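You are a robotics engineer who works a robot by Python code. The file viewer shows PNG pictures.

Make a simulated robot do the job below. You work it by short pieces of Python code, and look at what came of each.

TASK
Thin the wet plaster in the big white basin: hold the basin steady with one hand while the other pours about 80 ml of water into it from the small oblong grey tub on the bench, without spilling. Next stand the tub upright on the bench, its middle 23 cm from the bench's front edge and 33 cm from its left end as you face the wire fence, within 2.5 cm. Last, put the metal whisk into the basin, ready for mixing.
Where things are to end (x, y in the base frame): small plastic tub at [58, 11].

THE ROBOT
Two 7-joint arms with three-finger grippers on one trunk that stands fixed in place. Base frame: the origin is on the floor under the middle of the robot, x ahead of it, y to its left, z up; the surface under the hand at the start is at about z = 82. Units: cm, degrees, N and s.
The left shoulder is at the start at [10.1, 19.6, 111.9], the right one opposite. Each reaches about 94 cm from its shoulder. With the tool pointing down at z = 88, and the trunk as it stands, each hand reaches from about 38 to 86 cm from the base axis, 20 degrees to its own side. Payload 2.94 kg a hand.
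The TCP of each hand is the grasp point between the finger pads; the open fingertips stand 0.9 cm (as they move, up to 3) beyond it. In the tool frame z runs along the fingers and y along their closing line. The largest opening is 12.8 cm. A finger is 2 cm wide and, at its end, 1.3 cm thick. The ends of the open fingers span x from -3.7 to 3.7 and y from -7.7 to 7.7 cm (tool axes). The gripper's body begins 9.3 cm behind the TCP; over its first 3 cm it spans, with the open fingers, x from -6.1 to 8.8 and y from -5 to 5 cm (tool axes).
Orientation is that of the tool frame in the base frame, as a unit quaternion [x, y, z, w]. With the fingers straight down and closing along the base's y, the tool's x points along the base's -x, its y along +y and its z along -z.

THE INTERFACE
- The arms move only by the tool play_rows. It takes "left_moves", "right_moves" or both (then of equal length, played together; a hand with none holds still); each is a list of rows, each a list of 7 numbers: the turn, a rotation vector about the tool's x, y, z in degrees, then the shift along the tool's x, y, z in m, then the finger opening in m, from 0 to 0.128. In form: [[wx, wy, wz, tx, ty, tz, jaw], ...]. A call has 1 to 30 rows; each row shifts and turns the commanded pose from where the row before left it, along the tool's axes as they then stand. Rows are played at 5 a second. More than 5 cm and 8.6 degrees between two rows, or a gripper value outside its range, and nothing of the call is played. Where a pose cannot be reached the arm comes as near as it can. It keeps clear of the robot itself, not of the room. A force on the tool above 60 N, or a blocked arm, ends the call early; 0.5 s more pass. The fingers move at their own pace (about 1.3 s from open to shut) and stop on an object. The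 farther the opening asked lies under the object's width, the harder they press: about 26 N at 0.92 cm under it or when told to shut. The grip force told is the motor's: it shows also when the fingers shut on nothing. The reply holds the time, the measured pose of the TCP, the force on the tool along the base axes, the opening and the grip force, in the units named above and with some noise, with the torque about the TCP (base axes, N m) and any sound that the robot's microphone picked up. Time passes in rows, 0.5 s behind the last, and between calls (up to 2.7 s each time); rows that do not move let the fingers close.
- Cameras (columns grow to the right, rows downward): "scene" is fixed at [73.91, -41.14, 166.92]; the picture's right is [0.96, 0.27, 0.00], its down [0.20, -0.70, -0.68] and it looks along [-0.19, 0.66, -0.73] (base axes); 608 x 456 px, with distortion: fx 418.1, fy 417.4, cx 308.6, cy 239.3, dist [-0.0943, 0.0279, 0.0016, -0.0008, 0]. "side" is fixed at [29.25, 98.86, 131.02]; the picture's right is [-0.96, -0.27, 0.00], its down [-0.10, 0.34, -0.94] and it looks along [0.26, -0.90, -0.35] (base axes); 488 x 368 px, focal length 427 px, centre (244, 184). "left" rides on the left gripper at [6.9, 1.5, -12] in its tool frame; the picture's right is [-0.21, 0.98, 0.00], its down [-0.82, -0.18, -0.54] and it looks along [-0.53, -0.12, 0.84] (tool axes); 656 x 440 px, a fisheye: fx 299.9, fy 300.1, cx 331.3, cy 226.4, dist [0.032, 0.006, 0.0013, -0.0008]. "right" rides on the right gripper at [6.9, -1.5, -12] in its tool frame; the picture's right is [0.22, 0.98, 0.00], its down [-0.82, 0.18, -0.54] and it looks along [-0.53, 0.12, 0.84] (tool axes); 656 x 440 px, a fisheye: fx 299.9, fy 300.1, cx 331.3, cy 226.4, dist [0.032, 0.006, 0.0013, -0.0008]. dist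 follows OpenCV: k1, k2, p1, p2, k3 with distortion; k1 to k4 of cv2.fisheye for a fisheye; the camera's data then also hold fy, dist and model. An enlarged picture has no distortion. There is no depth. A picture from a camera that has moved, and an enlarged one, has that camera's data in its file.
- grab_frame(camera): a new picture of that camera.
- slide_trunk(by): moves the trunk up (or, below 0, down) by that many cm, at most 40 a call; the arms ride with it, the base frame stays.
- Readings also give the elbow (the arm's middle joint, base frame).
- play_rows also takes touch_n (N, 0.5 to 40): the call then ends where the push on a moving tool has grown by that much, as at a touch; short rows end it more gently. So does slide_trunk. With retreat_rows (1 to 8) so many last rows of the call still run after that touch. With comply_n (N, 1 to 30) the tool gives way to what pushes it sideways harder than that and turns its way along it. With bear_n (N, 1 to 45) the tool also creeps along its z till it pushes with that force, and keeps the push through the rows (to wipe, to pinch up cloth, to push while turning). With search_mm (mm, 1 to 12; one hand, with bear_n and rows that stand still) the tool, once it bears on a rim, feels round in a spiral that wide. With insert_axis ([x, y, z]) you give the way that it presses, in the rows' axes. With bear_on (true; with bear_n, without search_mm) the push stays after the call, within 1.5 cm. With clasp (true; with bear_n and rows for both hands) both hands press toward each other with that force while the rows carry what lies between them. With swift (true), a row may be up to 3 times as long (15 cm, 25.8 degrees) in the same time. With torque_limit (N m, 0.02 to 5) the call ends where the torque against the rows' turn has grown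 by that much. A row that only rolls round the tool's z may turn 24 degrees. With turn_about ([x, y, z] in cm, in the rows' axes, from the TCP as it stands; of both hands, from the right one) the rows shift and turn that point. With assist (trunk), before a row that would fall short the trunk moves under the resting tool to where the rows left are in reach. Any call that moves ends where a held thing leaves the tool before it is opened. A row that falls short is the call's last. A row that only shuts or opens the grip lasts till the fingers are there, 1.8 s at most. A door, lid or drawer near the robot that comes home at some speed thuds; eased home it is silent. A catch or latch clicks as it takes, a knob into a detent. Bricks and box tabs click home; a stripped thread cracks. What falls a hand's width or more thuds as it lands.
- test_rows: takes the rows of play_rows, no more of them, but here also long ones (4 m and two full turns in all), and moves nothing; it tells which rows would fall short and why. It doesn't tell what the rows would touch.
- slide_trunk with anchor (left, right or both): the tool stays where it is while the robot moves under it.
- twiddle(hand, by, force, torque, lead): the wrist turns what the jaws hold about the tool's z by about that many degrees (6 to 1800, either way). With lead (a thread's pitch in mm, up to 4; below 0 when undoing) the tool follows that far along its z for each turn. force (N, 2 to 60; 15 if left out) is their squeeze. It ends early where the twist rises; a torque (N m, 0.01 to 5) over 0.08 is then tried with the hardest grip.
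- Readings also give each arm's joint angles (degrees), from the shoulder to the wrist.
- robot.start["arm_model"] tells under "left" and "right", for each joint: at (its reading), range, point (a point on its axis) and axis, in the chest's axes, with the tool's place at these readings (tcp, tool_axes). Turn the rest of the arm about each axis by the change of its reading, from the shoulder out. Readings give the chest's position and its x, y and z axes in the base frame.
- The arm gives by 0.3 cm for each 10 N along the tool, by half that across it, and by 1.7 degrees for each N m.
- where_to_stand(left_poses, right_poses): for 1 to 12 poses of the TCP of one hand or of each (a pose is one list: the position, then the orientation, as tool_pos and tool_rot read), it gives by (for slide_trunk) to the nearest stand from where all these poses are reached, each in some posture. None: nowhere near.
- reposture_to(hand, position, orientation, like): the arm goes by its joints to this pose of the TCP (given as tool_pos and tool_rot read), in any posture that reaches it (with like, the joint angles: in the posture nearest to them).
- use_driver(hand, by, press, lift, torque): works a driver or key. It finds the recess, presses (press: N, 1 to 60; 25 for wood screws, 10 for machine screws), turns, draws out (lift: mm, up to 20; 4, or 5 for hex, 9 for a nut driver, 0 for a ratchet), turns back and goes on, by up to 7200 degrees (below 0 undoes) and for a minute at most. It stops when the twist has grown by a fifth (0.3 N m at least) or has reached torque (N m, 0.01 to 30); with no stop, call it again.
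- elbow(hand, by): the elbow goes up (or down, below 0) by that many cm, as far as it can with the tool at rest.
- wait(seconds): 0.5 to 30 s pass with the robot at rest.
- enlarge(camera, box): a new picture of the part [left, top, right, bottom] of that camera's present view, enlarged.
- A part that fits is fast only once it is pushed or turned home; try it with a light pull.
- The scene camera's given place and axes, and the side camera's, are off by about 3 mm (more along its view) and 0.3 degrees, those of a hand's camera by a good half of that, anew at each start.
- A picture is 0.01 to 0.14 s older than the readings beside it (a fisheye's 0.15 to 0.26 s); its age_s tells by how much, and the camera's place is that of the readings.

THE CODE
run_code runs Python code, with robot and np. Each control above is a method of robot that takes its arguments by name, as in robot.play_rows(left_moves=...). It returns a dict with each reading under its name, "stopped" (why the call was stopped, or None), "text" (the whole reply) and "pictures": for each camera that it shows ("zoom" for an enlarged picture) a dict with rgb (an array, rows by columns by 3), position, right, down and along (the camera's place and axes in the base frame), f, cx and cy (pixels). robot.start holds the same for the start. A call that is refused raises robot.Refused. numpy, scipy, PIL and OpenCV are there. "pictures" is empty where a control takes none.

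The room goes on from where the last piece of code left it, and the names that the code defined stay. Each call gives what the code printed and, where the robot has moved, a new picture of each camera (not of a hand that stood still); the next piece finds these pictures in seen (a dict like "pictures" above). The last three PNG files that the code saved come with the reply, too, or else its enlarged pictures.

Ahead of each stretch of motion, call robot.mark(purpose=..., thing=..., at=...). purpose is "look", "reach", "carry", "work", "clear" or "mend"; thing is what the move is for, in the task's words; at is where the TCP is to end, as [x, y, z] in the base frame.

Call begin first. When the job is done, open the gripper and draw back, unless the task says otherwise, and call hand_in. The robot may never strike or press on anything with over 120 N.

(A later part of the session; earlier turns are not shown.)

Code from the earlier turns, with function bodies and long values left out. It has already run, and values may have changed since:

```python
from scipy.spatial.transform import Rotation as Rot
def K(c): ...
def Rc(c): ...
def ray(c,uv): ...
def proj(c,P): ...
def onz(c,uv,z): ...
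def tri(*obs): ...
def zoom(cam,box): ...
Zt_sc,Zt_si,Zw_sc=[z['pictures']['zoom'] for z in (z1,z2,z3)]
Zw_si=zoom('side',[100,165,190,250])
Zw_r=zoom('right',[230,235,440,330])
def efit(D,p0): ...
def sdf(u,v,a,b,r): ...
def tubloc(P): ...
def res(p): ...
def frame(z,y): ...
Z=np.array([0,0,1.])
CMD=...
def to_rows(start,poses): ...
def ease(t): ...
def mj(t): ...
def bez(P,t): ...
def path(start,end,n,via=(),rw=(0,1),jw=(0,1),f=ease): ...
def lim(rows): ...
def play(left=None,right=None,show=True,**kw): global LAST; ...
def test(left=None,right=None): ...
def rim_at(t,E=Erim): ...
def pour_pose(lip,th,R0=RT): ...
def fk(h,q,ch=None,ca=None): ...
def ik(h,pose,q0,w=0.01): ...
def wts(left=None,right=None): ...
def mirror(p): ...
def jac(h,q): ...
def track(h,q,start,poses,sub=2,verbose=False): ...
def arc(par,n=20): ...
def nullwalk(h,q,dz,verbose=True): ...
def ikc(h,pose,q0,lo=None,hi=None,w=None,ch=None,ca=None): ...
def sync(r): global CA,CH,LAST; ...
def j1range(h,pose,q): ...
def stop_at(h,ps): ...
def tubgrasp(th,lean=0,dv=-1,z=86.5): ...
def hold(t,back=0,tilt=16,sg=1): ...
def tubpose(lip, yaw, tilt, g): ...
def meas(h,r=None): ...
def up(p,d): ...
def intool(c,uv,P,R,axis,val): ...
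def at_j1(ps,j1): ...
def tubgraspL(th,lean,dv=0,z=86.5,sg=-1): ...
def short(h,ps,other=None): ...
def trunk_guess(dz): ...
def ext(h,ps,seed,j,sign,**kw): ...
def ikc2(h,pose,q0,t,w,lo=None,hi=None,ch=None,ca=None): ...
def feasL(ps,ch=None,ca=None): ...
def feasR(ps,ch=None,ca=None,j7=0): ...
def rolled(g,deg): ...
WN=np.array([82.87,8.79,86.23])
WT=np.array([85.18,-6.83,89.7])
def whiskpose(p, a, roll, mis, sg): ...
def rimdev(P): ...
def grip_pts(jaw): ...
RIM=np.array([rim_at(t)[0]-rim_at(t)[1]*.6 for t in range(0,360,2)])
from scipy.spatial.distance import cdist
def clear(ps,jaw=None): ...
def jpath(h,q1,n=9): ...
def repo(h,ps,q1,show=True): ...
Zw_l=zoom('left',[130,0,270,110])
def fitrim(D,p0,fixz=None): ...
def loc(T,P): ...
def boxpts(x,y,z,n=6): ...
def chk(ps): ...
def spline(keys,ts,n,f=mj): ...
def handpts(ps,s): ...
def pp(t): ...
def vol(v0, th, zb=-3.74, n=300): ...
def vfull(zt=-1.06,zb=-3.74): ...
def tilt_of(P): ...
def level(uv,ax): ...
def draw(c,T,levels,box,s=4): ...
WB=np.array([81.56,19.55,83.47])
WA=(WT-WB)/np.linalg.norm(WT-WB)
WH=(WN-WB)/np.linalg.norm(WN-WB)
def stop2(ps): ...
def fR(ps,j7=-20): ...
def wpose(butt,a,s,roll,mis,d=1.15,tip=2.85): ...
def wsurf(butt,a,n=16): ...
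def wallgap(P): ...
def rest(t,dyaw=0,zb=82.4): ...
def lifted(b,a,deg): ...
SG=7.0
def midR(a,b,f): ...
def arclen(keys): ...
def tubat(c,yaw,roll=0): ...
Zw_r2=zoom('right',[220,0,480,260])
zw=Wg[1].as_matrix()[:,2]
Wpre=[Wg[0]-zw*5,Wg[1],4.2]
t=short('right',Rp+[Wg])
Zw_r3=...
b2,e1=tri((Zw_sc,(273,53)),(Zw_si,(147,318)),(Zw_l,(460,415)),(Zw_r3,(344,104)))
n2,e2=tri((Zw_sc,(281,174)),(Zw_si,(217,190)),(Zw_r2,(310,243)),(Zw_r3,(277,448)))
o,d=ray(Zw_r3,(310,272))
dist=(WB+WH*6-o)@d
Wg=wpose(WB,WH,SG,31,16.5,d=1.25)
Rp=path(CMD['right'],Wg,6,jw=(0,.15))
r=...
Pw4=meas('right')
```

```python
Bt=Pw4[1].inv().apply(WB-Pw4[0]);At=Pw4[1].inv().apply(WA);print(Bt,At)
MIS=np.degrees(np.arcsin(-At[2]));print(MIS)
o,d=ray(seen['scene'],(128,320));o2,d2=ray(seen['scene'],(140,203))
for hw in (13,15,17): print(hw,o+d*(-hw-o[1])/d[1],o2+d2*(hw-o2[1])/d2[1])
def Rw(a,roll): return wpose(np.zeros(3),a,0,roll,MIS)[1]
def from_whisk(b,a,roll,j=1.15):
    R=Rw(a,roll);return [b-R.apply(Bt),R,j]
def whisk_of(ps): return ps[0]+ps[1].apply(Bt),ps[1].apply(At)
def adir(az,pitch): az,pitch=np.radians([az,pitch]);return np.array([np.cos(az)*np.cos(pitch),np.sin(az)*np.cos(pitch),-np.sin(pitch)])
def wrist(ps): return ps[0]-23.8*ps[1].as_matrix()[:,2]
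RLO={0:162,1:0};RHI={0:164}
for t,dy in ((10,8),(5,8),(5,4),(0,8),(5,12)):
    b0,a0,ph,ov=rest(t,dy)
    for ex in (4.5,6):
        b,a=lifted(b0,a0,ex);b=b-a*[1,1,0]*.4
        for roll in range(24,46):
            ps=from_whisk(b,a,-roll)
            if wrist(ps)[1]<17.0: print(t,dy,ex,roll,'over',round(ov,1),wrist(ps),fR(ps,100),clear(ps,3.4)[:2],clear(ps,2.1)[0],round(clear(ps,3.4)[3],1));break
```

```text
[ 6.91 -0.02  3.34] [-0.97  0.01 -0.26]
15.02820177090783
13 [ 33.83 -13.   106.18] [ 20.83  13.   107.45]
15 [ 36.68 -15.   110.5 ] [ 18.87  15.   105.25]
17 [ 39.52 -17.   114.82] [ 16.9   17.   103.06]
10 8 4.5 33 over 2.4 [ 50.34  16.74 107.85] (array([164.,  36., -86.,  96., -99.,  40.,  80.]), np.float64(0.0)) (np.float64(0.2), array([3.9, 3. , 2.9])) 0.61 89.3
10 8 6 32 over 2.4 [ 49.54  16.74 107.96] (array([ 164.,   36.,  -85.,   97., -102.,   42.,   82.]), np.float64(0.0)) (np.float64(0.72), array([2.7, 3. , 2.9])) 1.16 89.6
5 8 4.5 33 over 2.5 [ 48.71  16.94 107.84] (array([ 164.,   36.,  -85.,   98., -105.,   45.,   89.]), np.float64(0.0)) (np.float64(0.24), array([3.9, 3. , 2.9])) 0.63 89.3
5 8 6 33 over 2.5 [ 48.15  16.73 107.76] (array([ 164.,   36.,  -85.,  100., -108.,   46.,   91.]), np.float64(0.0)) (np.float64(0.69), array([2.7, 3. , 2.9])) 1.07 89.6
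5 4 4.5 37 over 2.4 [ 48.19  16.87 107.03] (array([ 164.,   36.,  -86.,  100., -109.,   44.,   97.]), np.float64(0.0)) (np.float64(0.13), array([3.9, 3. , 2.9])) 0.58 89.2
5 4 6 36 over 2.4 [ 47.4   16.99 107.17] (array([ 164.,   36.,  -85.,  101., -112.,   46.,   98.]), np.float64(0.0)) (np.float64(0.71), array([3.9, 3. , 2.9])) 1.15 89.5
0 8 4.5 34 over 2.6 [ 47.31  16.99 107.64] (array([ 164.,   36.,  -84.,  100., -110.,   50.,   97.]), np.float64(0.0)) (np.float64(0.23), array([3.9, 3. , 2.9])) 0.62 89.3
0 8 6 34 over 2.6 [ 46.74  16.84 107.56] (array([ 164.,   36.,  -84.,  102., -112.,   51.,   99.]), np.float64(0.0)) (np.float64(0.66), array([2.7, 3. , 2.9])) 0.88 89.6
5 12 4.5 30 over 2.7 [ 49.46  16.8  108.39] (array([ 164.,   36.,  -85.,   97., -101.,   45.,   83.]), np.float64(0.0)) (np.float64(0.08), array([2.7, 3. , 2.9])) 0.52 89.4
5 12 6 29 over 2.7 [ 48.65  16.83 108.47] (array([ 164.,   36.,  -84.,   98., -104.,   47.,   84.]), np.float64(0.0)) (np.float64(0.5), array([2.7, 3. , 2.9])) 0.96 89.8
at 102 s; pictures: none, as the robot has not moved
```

```python
b0,a0,ph,ov=rest(6,7);bF,aF=lifted(b0,a0,5.5);bF=bF-aF*[1,1,0]*.4
PF=from_whisk(bF,aF,-34);azF=np.degrees(np.arctan2(aF[1],aF[0]));pF=np.degrees(np.arcsin(-aF[2]));print(PF[0],wrist(PF),azF,pF)
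def from_wrist(w,az,pitch,roll):
    R=Rw(adir(az,pitch),roll);return [np.array(w,float)+23.8*R.as_matrix()[:,2],R,1.15]
Pdip=up(PF,[0,-.3,5.3])
K0=[CMD['right'][0],CMD['right'][1],1.15]
keys=[K0,up(K0,[-1,-.5,4.5]),from_wrist([66,9.5,118],-100,-5,20),from_wrist([59,11.5,122],-130,5,-3),from_wrist([53,14,121],-160,18,-25),from_wrist([50,15.6,117],azF+1,pF-4,-33),Pdip]
ts=np.r_[0,np.cumsum([max(np.linalg.norm(a[0]-b[0])/2.2,np.degrees((a[1]*b[1].inv()).magnitude())/6) for a,b in zip(keys[:-1],keys[1:])])]
Rp=spline(keys,ts,29,f=ease);HL=handpts(CMD['left'],1)
for p in Rp[::2]:
    S=wsurf(*whisk_of(p));q=fR(p,40)[0]
    print(p[0],'tip',S[-1],'low',round(S[:,2].min(),1),'rim',round(cdist(S,RIM).min()-.7,1),'hand',clear(p,2.1)[0],'L',round(cdist(handpts(p,-1),HL).min(),1),q[[1,5,6]])
print(lim(to_rows(K0,Rp)),short('right',Rp+[PF]))
```

```text
[58.68 34.31 95.18] [ 48.54  16.72 107.6 ] -159.24841586158817 33.7544094734165
[81.6  12.58 86.78] tip [85.2  -6.71 90.18] low 82.8 rim 20.3 hand 9.12 L 29.6 [ 37.  66. -43.]
[81.44 12.38 88.2 ] tip [85.04 -6.91 91.6 ] low 84.2 rim 19.6 hand 9.37 L 29.6 [ 37.  68. -43.]
[80.83 12.12 90.52] tip [84.43 -7.16 93.93] low 86.6 rim 18.4 hand 9.79 L 29.6 [ 38.  72. -44.]
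[79.26 12.13 92.89] tip [81.9  -7.39 95.79] low 89.1 rim 16.6 hand 9.78 L 28.9 [ 38.  78. -40.]
[76.01 12.25 95.15] tip [74.95 -7.6  96.34] low 91.8 rim 14.2 hand 10.9 L 27.7 [ 38.  86. -28.]
[72.21 12.78 96.84] tip [67.49 -6.56 96.5 ] low 93.3 rim 11.7 hand 12.2 L 26.8 [ 38.  92. -13.]
[67.54 14.85 98.13] tip [59.2  -3.16 96.52] low 93.6 rim 8.1 hand 7.83 L 25.2 [38. 95.  4.]
[63.86 17.71 99.3 ] tip [52.2   1.81 96.51] low 93.9 rim 5.5 hand 3.99 L 23.6 [37. 93. 21.]
[ 62.6   20.57 100.75] tip [48.1   7.63 96.43] low 94.2 rim 4.3 hand 3.44 L 23.1 [37. 88. 36.]
[ 62.01  23.79 102.25] tip [45.33 14.71 96.27] low 94.4 rim 0.8 hand 2.99 L 19.9 [37. 81. 53.]
[ 61.31  27.11 103.07] tip [43.86 21.   95.68] low 94.1 rim -0.3 hand 3.88 L 16.5 [36. 73. 66.]
[ 60.    30.83 103.28] tip [43.54 25.13 93.64] low 92.4 rim 0.6 hand 5.66 L 12.4 [36. 62. 71.]
[ 59.1   33.06 103.18] tip [43.63 27.55 91.92] low 91.0 rim 2.3 hand 6.32 L 10.0 [36. 55. 75.]
[ 58.77  33.84 101.33] tip [43.7  28.67 89.38] low 88.5 rim 3.6 hand 5.18 L 9.2 [36. 51. 80.]
[ 58.68  34.01 100.48] tip [43.74 28.97 88.33] low 87.5 rim 4.2 hand 4.71 L 9.1 [36. 50. 82.]
(np.float64(7.6), np.float64(2.7)) every row is in reach
at 102 s; pictures: scene, side
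```

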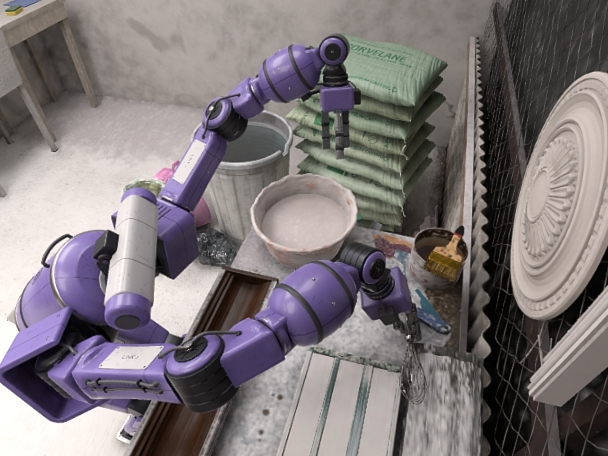

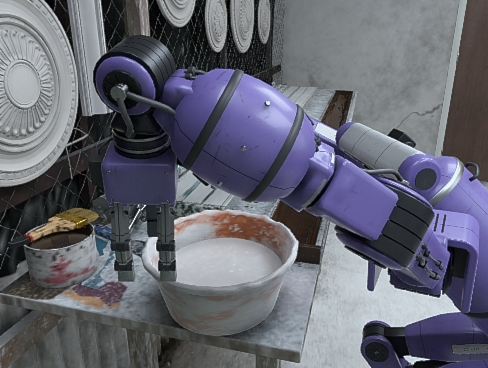

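```python
keys=[K0,up(K0,[-1,-.5,4.5]),from_wrist([66,9.5,118],-100,-9,20),from_wrist([60,11.5,122],-128,-3,-3),from_wrist([54.5,13.5,121.5],-155,8,-25),from_wrist([51,15,118],azF,23,-33),Pdip]
ts=np.r_[0,np.cumsum([max(np.linalg.norm(a[0]-b[0])/2.2,np.degrees((a[1]*b[1].inv()).magnitude())/6) for a,b in zip(keys[:-1],keys[1:])])]
Rp=spline(keys,ts,29,f=ease)
wr=[round(float(cdist(wsurf(*whisk_of(p)),RIM).min()-.7),1) for p in Rp];hr=[float(clear(p,2.1)[0]) for p in Rp]
t=short('right',Rp+[PF]);l=lim(to_rows(K0,Rp));print(wr,min(hr),t,l,min(fR(p,40)[0][1] for p in Rp[::2]))
if 'every row' in t and min(wr)>1.8 and min(hr)>1.8 and l[0]<8.6:
    robot.mark(purpose='carry',thing='metal whisk',at=[float(x) for x in PF[0]])
    r=play(None,Rp);sync(r)
    Zw_r5=zoom('right',[200,20,480,340]);z1=zoom('left',[60,0,340,220])
```

```text
[20.3, 20.0, 19.6, 19.0, 18.3, 17.6, 16.7, 15.7, 14.6, 13.4, 11.8, 9.8, 7.7, 5.9, 4.6, 4.0, 3.5, 3.4, 2.5, 1.5, 0.6, -0.3, -0.5, -0.0, 1.0, 2.2, 3.3, 3.9, 4.2] 1.84 every row is in reach (np.float64(7.7), np.float64(2.8)) 36.0
at 102 s; pictures: scene, side
```

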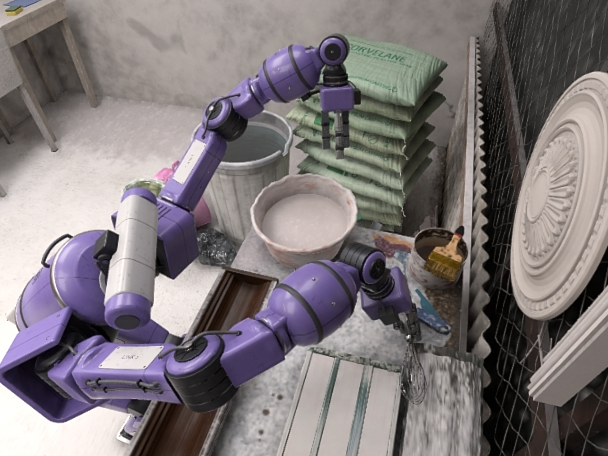

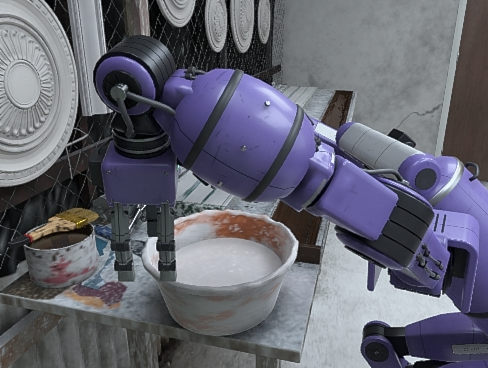

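```python
keys=[K0,up(K0,[-1,-.5,4.5]),from_wrist([66,9.5,118.5],-100,-9,20),from_wrist([61,11.5,123],-128,-3,-4),from_wrist([57,13.3,122.5],-156,8,-27),from_wrist([54,14.8,120.5],-163,21,-35),Pdip]
ts=np.r_[0,np.cumsum([max(np.linalg.norm(a[0]-b[0])/2.2,np.degrees((a[1]*b[1].inv()).magnitude())/5) for a,b in zip(keys[:-1],keys[1:])])]
Rp=spline(keys,ts,30,f=ease)
wr=[round(float(cdist(wsurf(*whisk_of(p)),RIM).min()-.7),1) for p in Rp];hr=[float(clear(p,2.1)[0]) for p in Rp]
t=short('right',Rp[1:]+[PF]);l=lim(to_rows(K0,Rp));print(wr,min(hr),t,l,min(fR(p,40)[0][1] for p in Rp[::2]))
if 'every row' in t and min(wr)>1.8 and min(hr)>1.8 and l[0]<8.6:
    robot.mark(purpose='carry',thing='metal whisk',at=[float(x) for x in PF[0]])
    r=play(None,Rp);sync(r)
    Zw_r5=zoom('right',[200,20,480,340]);z1=zoom('left',[60,0,340,220])
```

```text
[20.2, 19.9, 19.4, 18.8, 18.0, 17.3, 16.4, 15.4, 14.4, 13.3, 11.7, 9.9, 8.0, 6.4, 5.4, 5.2, 4.9, 4.6, 3.4, 2.6, 2.1, 2.1, 2.8, 3.5, 3.4, 3.3, 3.4, 3.8, 4.1, 4.2] 2.99 every row is in reach (np.float64(7.6), np.float64(2.7)) 35.0
right err [ 3.37 -3.7   4.26] [-5.39 14.47 -3.23]
clock: 107.3
left_tool_pos: [55.75, 51.97, 103.09]
left_tool_rot: [-0.167, 0.976, -0.129, 0.048]
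left_contact_force: [-0.2, 0.0, 0.4]
left_ft_torque: [-0.01, 0.02, -0.03]
left_finger_gap: 7.38
left_gripper_force: 0.0
left_joint angles: [44.0, 129.4, 17.2, 51.9, 128.6, -115.0, 13.1]
left_elbow: [25.64, 47.9, 108.04]
right_tool_pos: [62.05, 30.31, 104.74]
right_tool_rot: [0.905, 0.149, 0.227, -0.328]
right_contact_force: [0.1, 0.5, 0.2]
right_ft_torque: [0.02, -0.03, -0.01]
right_finger_gap: 2.03
right_gripper_force: 20.4
right_joint angles: [160.8, 33.6, -65.4, 77.3, -83.6, 68.4, 67.6]
right_elbow: [49.74, -15.84, 107.15]
right joints allow a turn about the tool's z of: [100.0, -10.0]
trunk travel left (down, up): [-9.9, 44.8]
chest position: [13.01, -0.04, 88.87]
chest axes: [[0.7039, -0.0001, -0.7103], [0.0, 1.0, -0.0001], [0.7103, 0.0001, 0.7039]]
stops so far: 4
stopped in row 25 (right hand): the arm was blocked (arm near the robot's body); the commanded pose is now the measured one
at 107 s; pictures: scene, right, side, 681_zoom.png, 682_zoom.png
```

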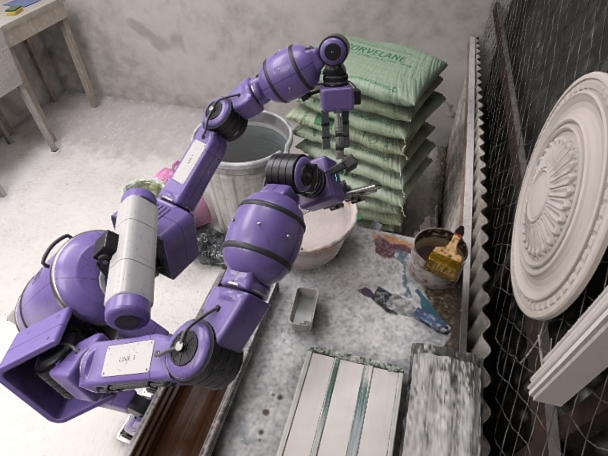

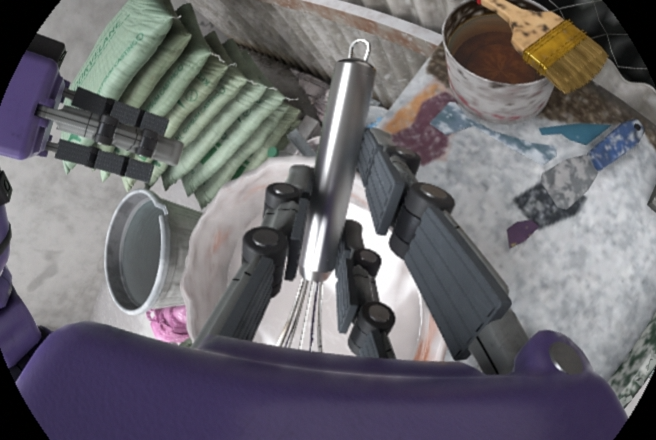

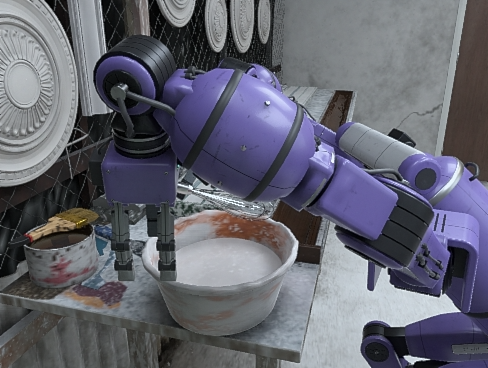

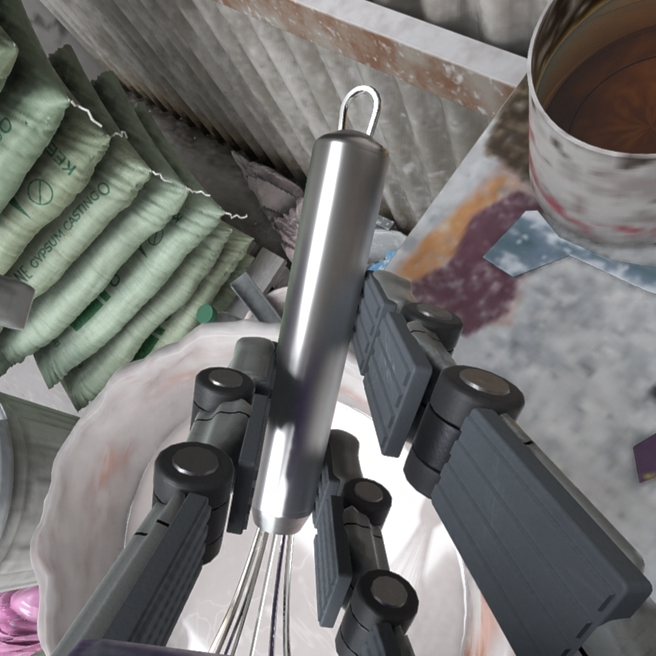

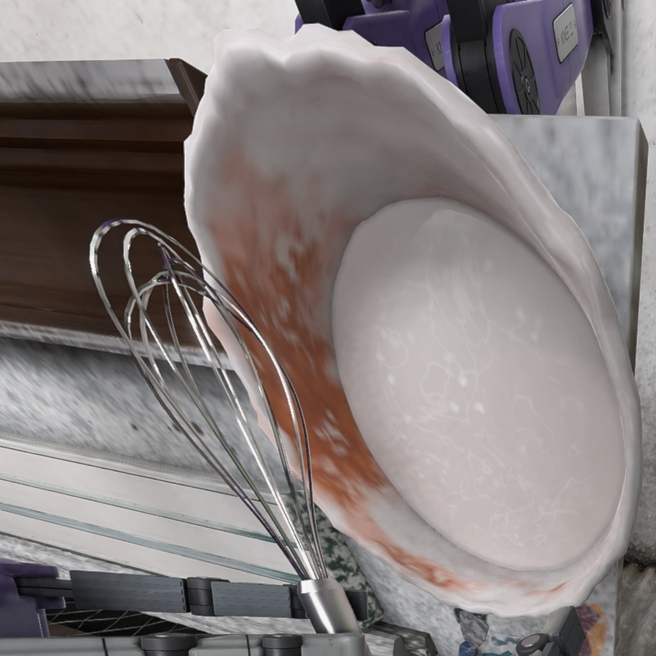

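```python
Zf=zoom('scene',[278,280,333,340])
b,a=whisk_of(meas('right'));print('tip predicted',proj(z1,[b+a*27.4,b+a*11.2]))
robot.mark(purpose='mend',thing='metal whisk',at=[float(x) for x in CMD['right'][0]])
r=robot.elbow(hand='right',by=3.5);sync(r);print(r['right_joint angles'],r['right_tool_pos'],r['stopped'])
Rp=path(CMD['right'],Pdip,7,via=[(CMD['right'][0]+Pdip[0])/2+[0,.5,1.0]])
wr=[round(float(cdist(wsurf(*whisk_of(p)),RIM).min()-.7),1) for p in Rp];t=short('right',Rp+[PF]);print(wr,t)
if 'every row' in t and min(wr)>1.8:
    robot.mark(purpose='carry',thing='metal whisk',at=[float(x) for x in PF[0]])
    r=play(None,Rp,touch_n=3);sync(r)
    Zw_r5=zoom('right',[200,20,480,340]);z1=zoom('left',[60,0,340,220])
```

```text
tip predicted [[161.57 243.37]
 [314.05 587.09]]
[168.0, 36.0, -77.8, 77.4, -73.4, 60.4, 65.8] [62.09, 30.28, 104.73] None
[2.8, 2.4, 2.2, 2.5, 3.1, 3.9, 4.2] every row is in reach
right err [ 0.17  0.1  -0.13] [-0.16 -0.13 -0.22]
clock: 111.6
left_tool_pos: [55.76, 51.96, 103.1]
left_tool_rot: [-0.167, 0.976, -0.129, 0.048]
left_contact_force: [-0.6, -0.1, -0.2]
left_ft_torque: [0.01, -0.01, -0.01]
left_finger_gap: 7.38
left_gripper_force: 0.0
left_joint angles: [44.0, 129.5, 17.2, 51.8, 128.6, -115.1, 13.1]
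left_elbow: [25.64, 47.9, 108.04]
right_tool_pos: [58.85, 34.11, 100.35]
right_tool_rot: [0.849, 0.203, 0.338, -0.353]
right_contact_force: [-0.1, -1.1, 0.1]
right_ft_torque: [0.0, 0.01, 0.0]
right_finger_gap: 2.03
right_gripper_force: 20.3
right_joint angles: [166.0, 36.4, -80.8, 94.7, -98.8, 47.8, 82.8]
right_elbow: [48.72, -17.07, 109.2]
right joints allow a turn about the tool's z of: [50.0, -250.0]
trunk travel left (down, up): [-9.9, 44.8]
chest position: [13.03, -0.05, 88.84]
chest axes: [[0.7037, 0.0, -0.7105], [0.0, 1.0, 0.0], [0.7105, 0.0, 0.7037]]
stops so far: 4
at 112 s; pictures: scene, right, side, 684_zoom.png, 688_zoom.png, 689_zoom.png
```

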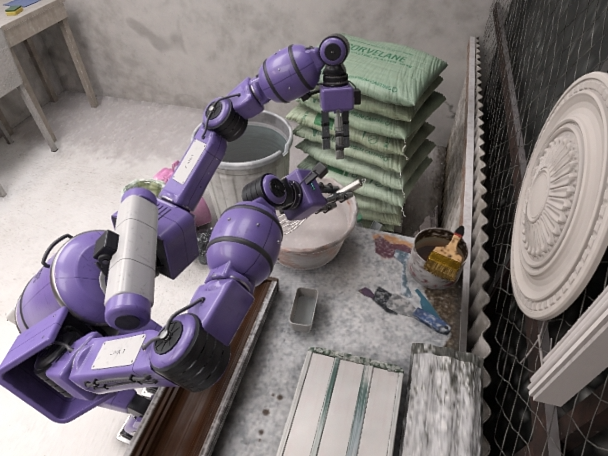

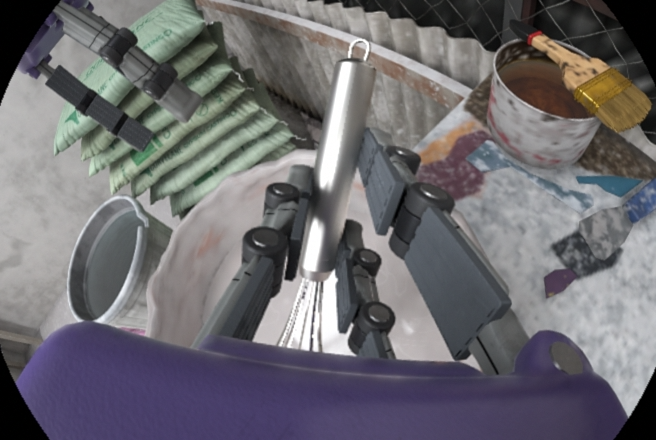

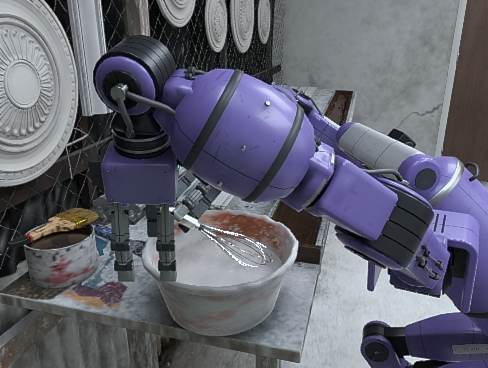

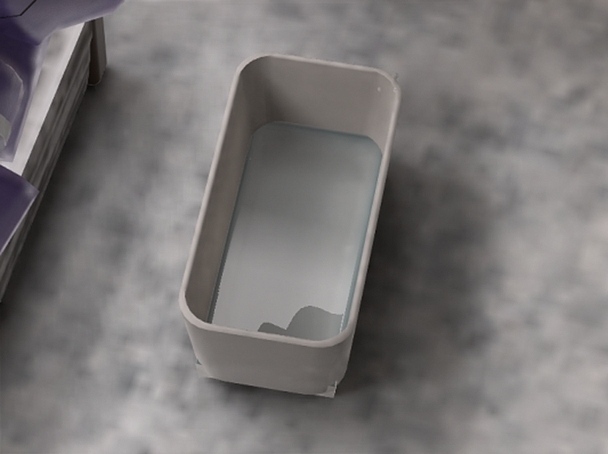

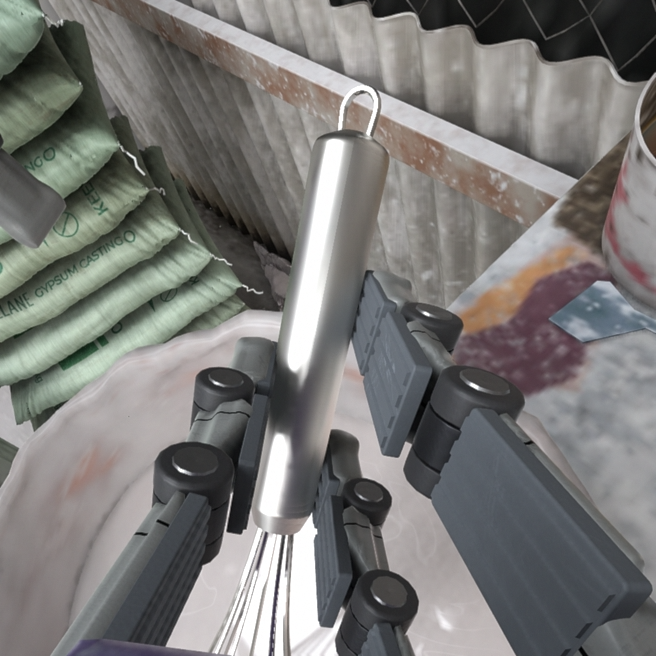

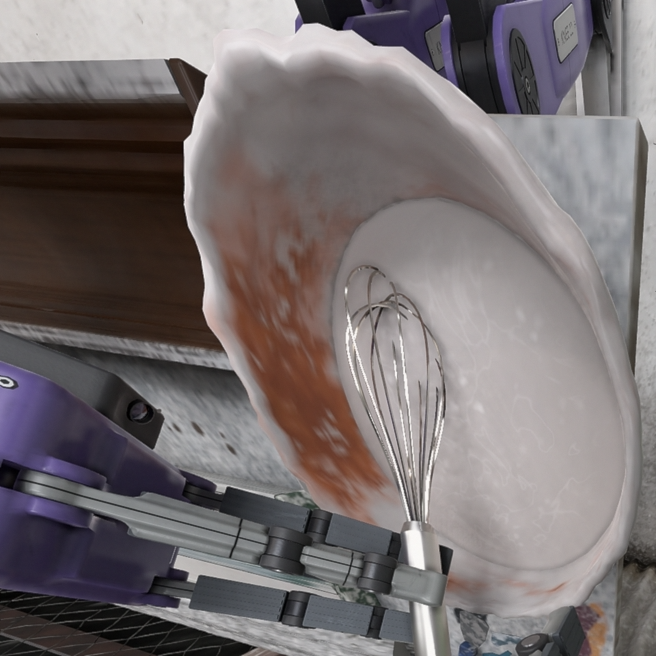

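```python
Tf=fitrim([(Zf,[(179,300),(205,190),(235,72),(262,55),(320,59),(378,68),(400,92),(380,210),(355,328),(330,347),(260,340),(200,327)])],[58,11,85.98,2.69,5.19,.1,1.14],85.98)
Rp=[[Pdip[0]+(PF[0]-Pdip[0])*f,PF[1],1.15] for f in (.06,.15,.245,.34,.435,.53,.62,.70,.77,.83,.88,.92,.95,.98,1.0)]
robot.mark(purpose='carry',thing='metal whisk',at=[float(x) for x in PF[0]])
r=play(None,Rp,touch_n=2.2);sync(r)
print(clear(meas('right'),3.2))
Zw_r6=zoom('right',[200,20,480,340]);z1=zoom('left',[60,20,340,240]);z2=zoom('side',[130,190,310,310])
```

```text
[58.05 11.26 85.98  2.72  5.22  0.1   1.32] 5.685970835739738 0.035024664095362645
right err [ 0.21 -0.    0.19] [-0.18 -0.03 -0.18]
clock: 115.0
left_tool_pos: [55.75, 51.96, 103.1]
left_tool_rot: [-0.167, 0.976, -0.13, 0.048]
left_contact_force: [0.0, 0.1, 0.6]
left_ft_torque: [0.02, -0.04, -0.04]
left_finger_gap: 7.38
left_gripper_force: 0.1
left_joint angles: [44.0, 129.4, 17.2, 51.9, 128.6, -115.1, 13.1]
left_elbow: [25.64, 47.9, 108.04]
right_tool_pos: [58.89, 34.31, 95.37]
right_tool_rot: [0.849, 0.203, 0.337, -0.353]
right_contact_force: [-0.3, -0.2, -0.6]
right_ft_torque: [0.0, 0.04, -0.03]
right_finger_gap: 2.03
right_gripper_force: 20.5
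right_joint angles: [164.7, 36.2, -85.6, 98.8, -105.7, 43.8, 90.1]
right_elbow: [49.2, -17.29, 108.26]
right joints allow a turn about the tool's z of: [20.0, -260.0]
trunk travel left (down, up): [-9.9, 44.8]
chest position: [13.01, -0.05, 88.87]
chest axes: [[0.7039, 0.0, -0.7103], [0.0, 1.0, 0.0], [0.7103, 0.0, 0.7039]]
stops so far: 4
stopped in row 14 (right hand): the force on the tool changed by as much as was asked; the commanded pose now lies on the row's line, as far along as the tool got
(np.float64(0.55), array([2.7, 2.9, 2.9]), np.float64(15.86), np.float64(89.72))
at 115 s; pictures: scene, right, side, 692_zoom.png, 693_zoom.png, 694_zoom.png
```

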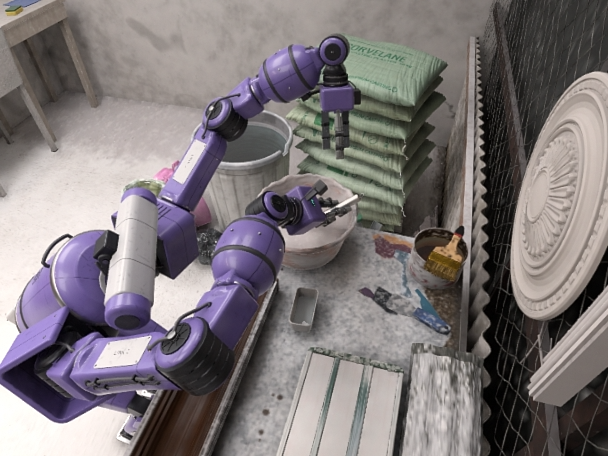

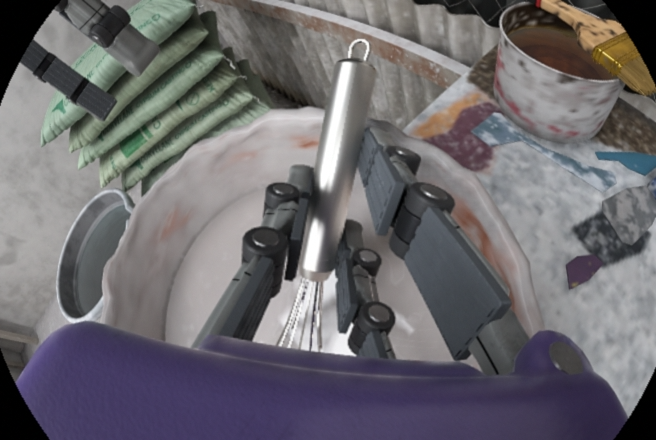

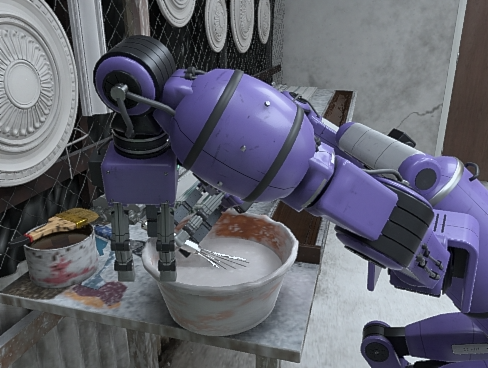

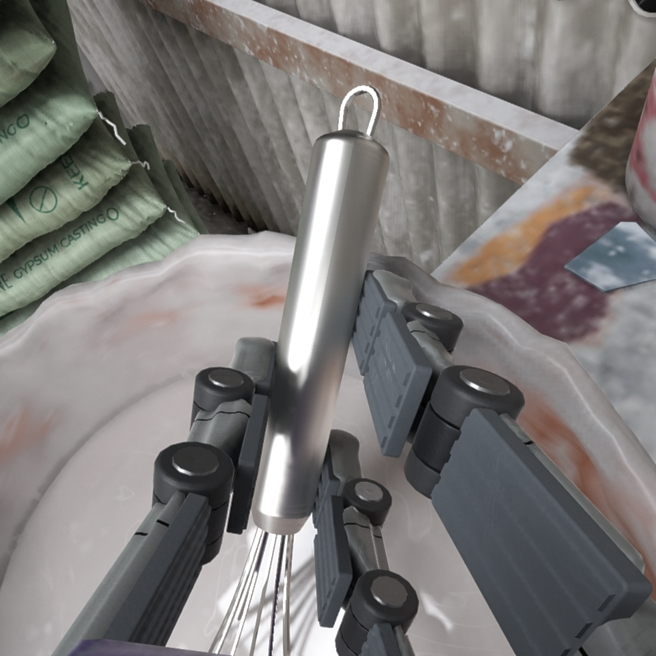

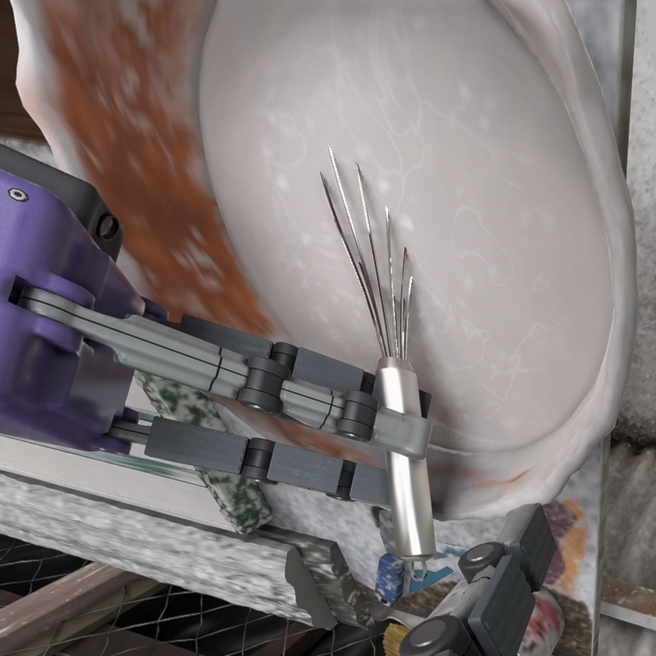

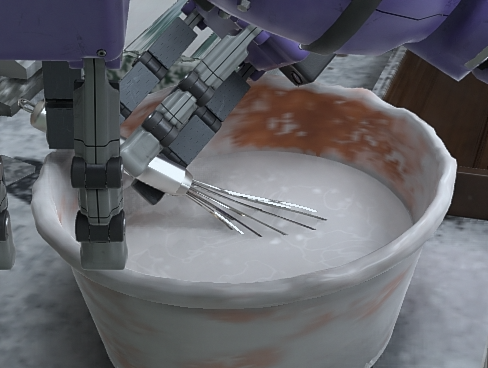

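```python
R0_=[CMD['right'][0],CMD['right'][1],3.1];zt=R0_[1].as_matrix()[:,2]
robot.mark(purpose='clear',thing='metal whisk',at=[float(x) for x in R0_[0]-zt*10])
r=play(None,[[R0_[0],R0_[1],2.45],R0_]);sync(r)
Zw_r7=zoom('right',[200,20,480,340]);z1=zoom('left',[60,20,340,240]);z2=zoom('scene',[290,165,380,245])
```

```text
right err [-0.06  0.06  0.14] [0.1  0.02 0.04]
clock: 116.6
left_tool_pos: [55.74, 51.96, 103.11]
left_tool_rot: [-0.167, 0.976, -0.129, 0.048]
left_contact_force: [0.4, 0.0, 0.7]
left_mean force: [0.03, 0.02, 0.15]
left_ft_torque: [-0.04, 0.01, -0.03]
left_finger_gap: 7.38
left_gripper_force: 0.0
left_joint angles: [44.0, 129.4, 17.2, 51.9, 128.6, -115.1, 13.1]
left_elbow: [25.64, 47.9, 108.04]
right_tool_pos: [58.83, 34.37, 95.51]
right_tool_rot: [0.849, 0.203, 0.337, -0.354]
right_contact_force: [0.1, -0.1, 0.0]
right_mean force: [0.29, -0.29, 0.12]
right_ft_torque: [0.01, 0.0, -0.04]
right_finger_gap: 3.15
right_gripper_force: 0.1
right_joint angles: [164.7, 36.2, -85.6, 99.0, -105.9, 43.8, 90.3]
right_elbow: [49.2, -17.29, 108.26]
right joints allow a turn about the tool's z of: [20.0, -260.0]
trunk travel left (down, up): [-9.9, 44.8]
chest position: [13.0, -0.05, 88.87]
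chest axes: [[0.704, 0.0, -0.7102], [0.0, 1.0, 0.0], [0.7102, 0.0, 0.704]]
stops so far: 4
at 118 s; pictures: scene, right, side, 697_zoom.png, 698_zoom.png, 699_zoom.png
```

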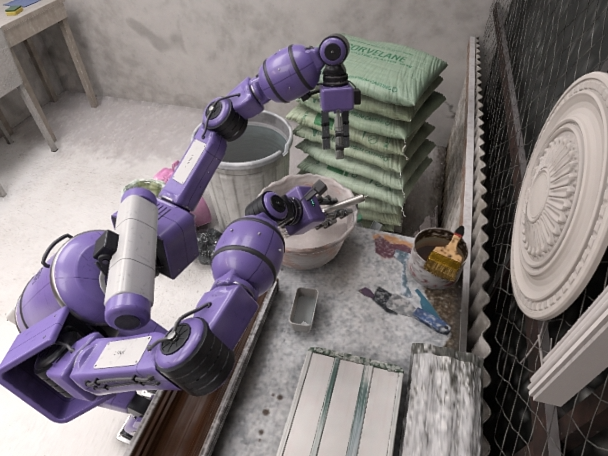

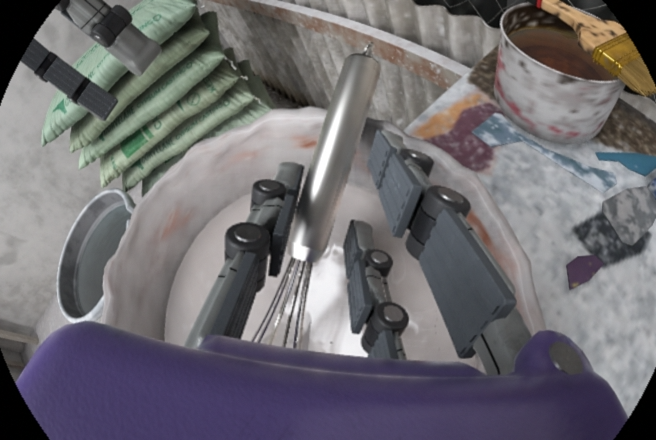

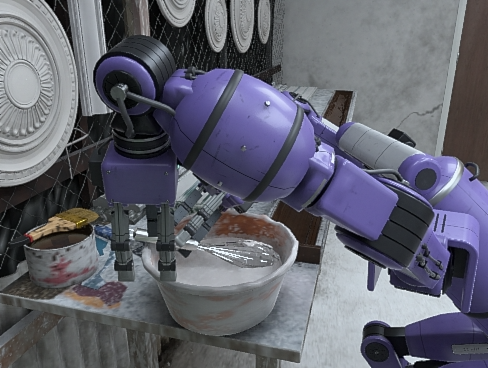

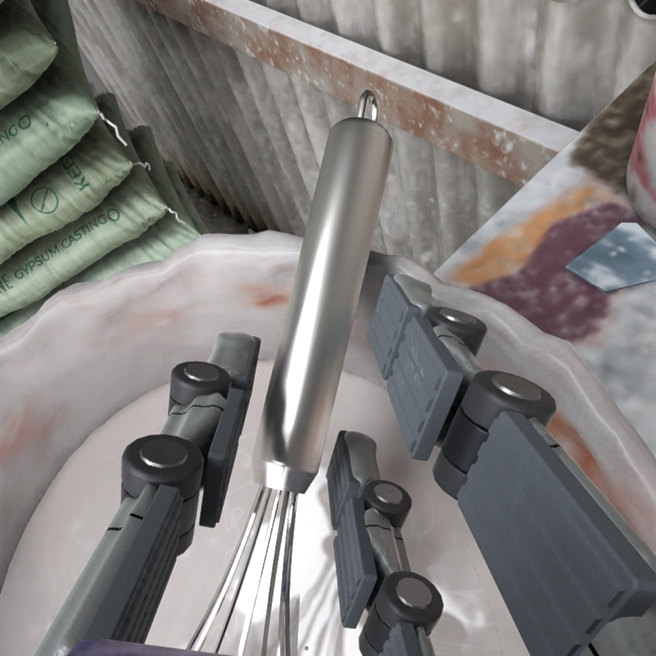

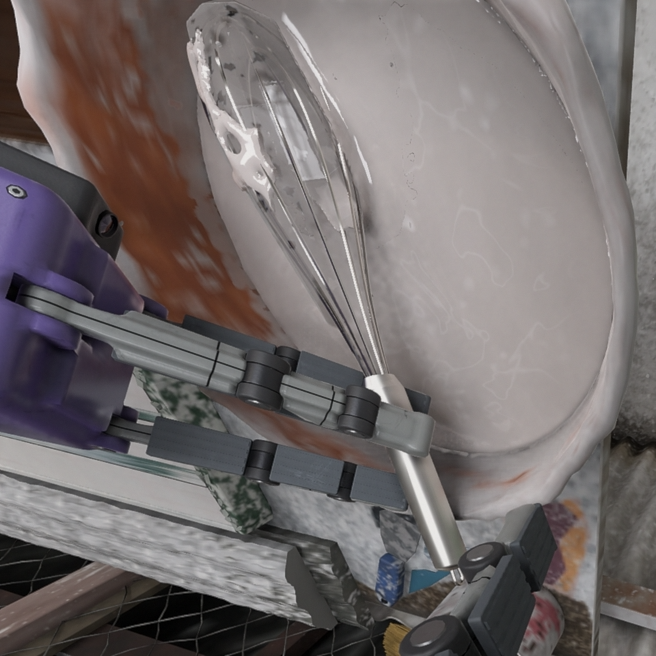

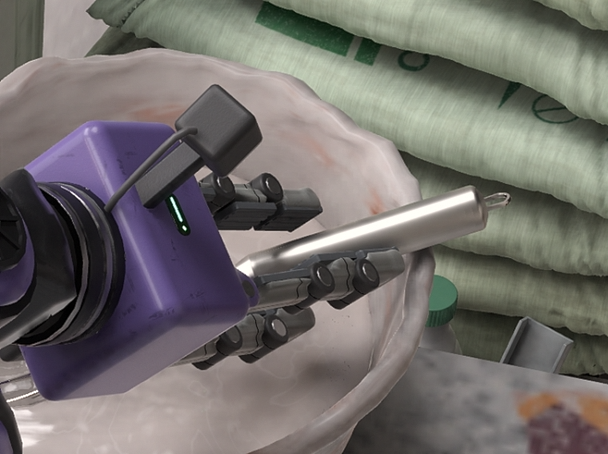

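```python
z3=zoom('side',[120,200,310,300])
print('butt',tri((Zw_r7,(361,130)),(z2,(482,208)),(z1,(452,562))))
print('neck',tri((Zw_r7,(281,487)),(z1,(382,378))))
Rend=[np.array([56,6,104.]),Rot.from_rotvec(np.array([-1,0,0])*np.radians(12))*R0_[1],6.0]
keys=[R0_,[R0_[0]-zt*3.2,R0_[1],3.1],[R0_[0]-zt*6+Z*3+[1,-1,0],R0_[1],4.5],[np.array([57,20,105.]),R0_[1],7],[np.array([60,10,106.]),R0_[1],8]]
Rp=spline(keys,arclen(keys),16,f=ease)
print([float(clear(p)[0]) for p in Rp],short('right',Rp),[wrist(p) for p in Rp[3::4]])
```

```text
butt (array([66.26, 38.94, 96.95]), [0.61, 0.43, 0.49])
neck (array([56.7 , 34.37, 93.44]), [0.39, 0.39])
[0.83, 1.17, 1.12, 1.69, 3.67, 4.34, 3.77, 3.4, 4.25, 5.68, 7.35, 9.16, 10.83, 12.11, 12.53, 12.69] every row is in reach [array([ 47.24,  13.68, 110.49]), array([ 46.87,   6.3 , 116.5 ]), array([ 47.95,  -3.22, 118.24]), array([ 49.79,  -7.52, 118.46])]
at 121 s; pictures: scene, side, 701_zoom.png
```

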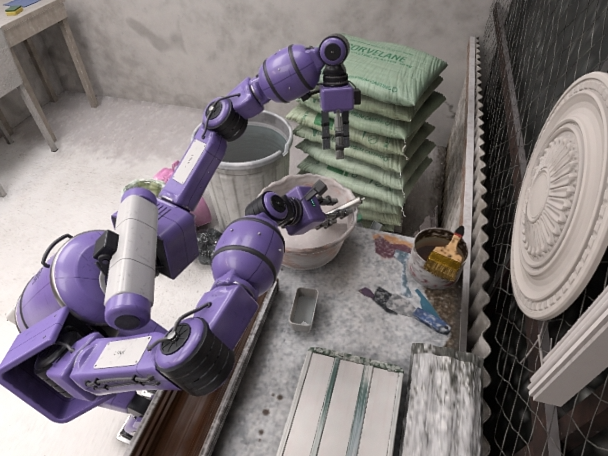

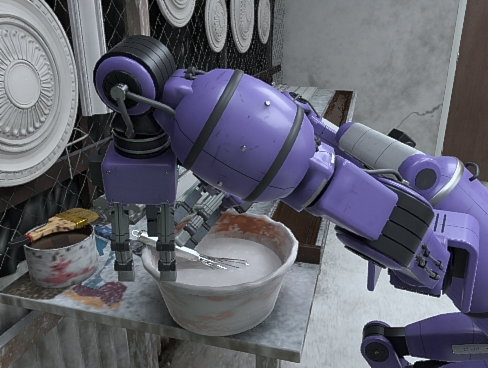

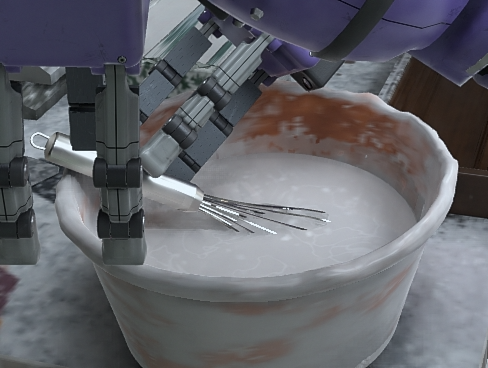

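```python
Zw_r8=zoom('right',[200,20,480,340]);z1=zoom('left',[60,20,340,240]);z2=zoom('scene',[290,165,380,245])
```

```text
at 121 s; pictures: 704_zoom.png, 705_zoom.png, 706_zoom.png
```

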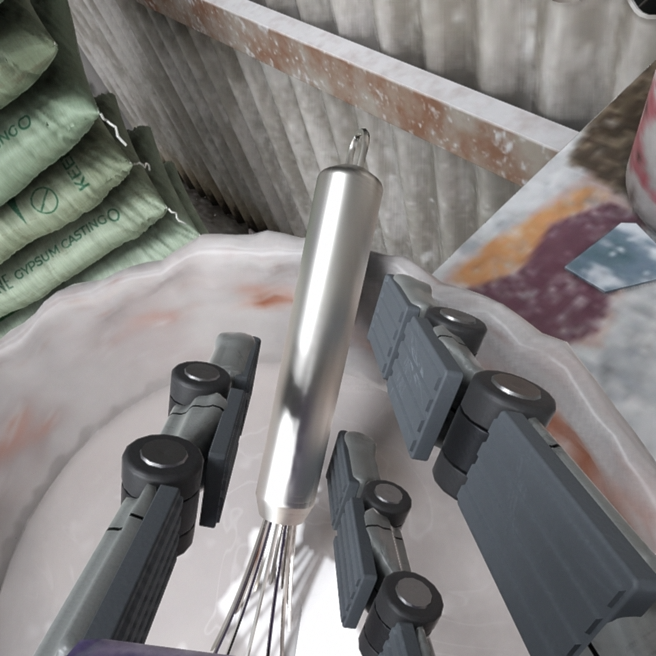

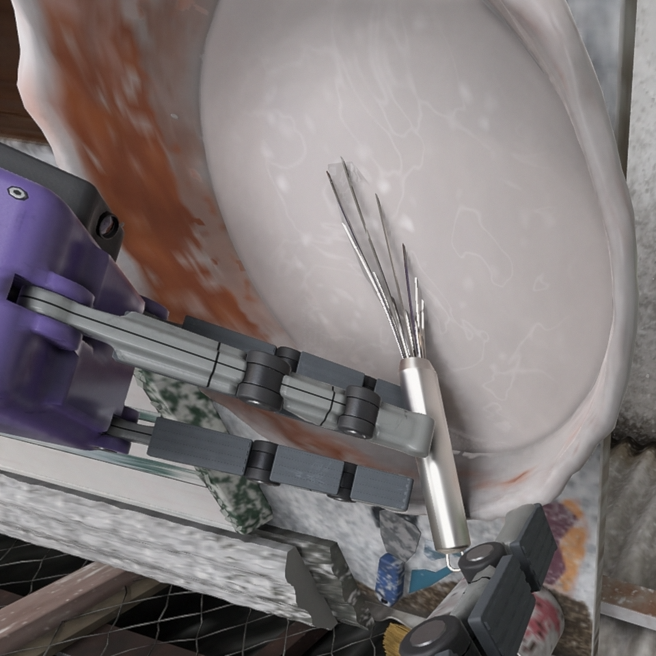

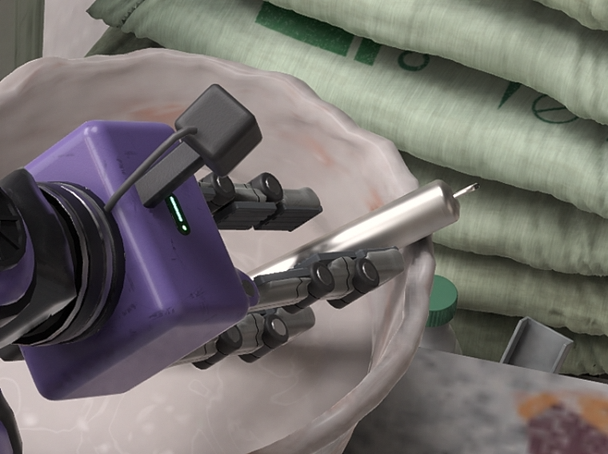

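```python
robot.mark(purpose='clear',thing='metal whisk',at=[float(x) for x in Rp[-1][0]])
r=play(None,Rp);sync(r)
z1=zoom('left',[60,20,340,240]);z2=zoom('scene',[240,160,480,350]);z3=zoom('side',[10,180,320,350])
```

```text
right err [ 0.06 -0.08 -0.03] [-0.09  0.15  0.18]
clock: 124.7
left_tool_pos: [55.75, 51.96, 103.1]
left_tool_rot: [-0.167, 0.976, -0.129, 0.048]
left_contact_force: [0.1, 0.7, 0.0]
left_ft_torque: [0.03, -0.02, 0.01]
left_finger_gap: 7.38
left_gripper_force: 0.0
left_joint angles: [44.0, 129.5, 17.2, 51.9, 128.6, -115.1, 13.1]
left_elbow: [25.64, 47.9, 108.04]
right_tool_pos: [60.06, 9.92, 105.97]
right_tool_rot: [0.849, 0.204, 0.335, -0.353]
right_contact_force: [-0.2, 1.2, 0.1]
right_ft_torque: [-0.02, -0.02, 0.0]
right_finger_gap: 8.08
right_gripper_force: 0.1
right_joint angles: [161.1, 71.1, -69.8, 111.7, -77.9, 54.8, 60.3]
right_elbow: [44.0, -38.16, 106.01]
right joints allow a turn about the tool's z of: [110.0, -10.0]
trunk travel left (down, up): [-9.9, 44.8]
chest position: [13.01, -0.05, 88.86]
chest axes: [[0.7039, 0.0, -0.7103], [0.0, 1.0, 0.0], [0.7103, 0.0, 0.7039]]
stops so far: 4
at 125 s; pictures: scene, right, side, 708_zoom.png, 709_zoom.png, 710_zoom.png
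```

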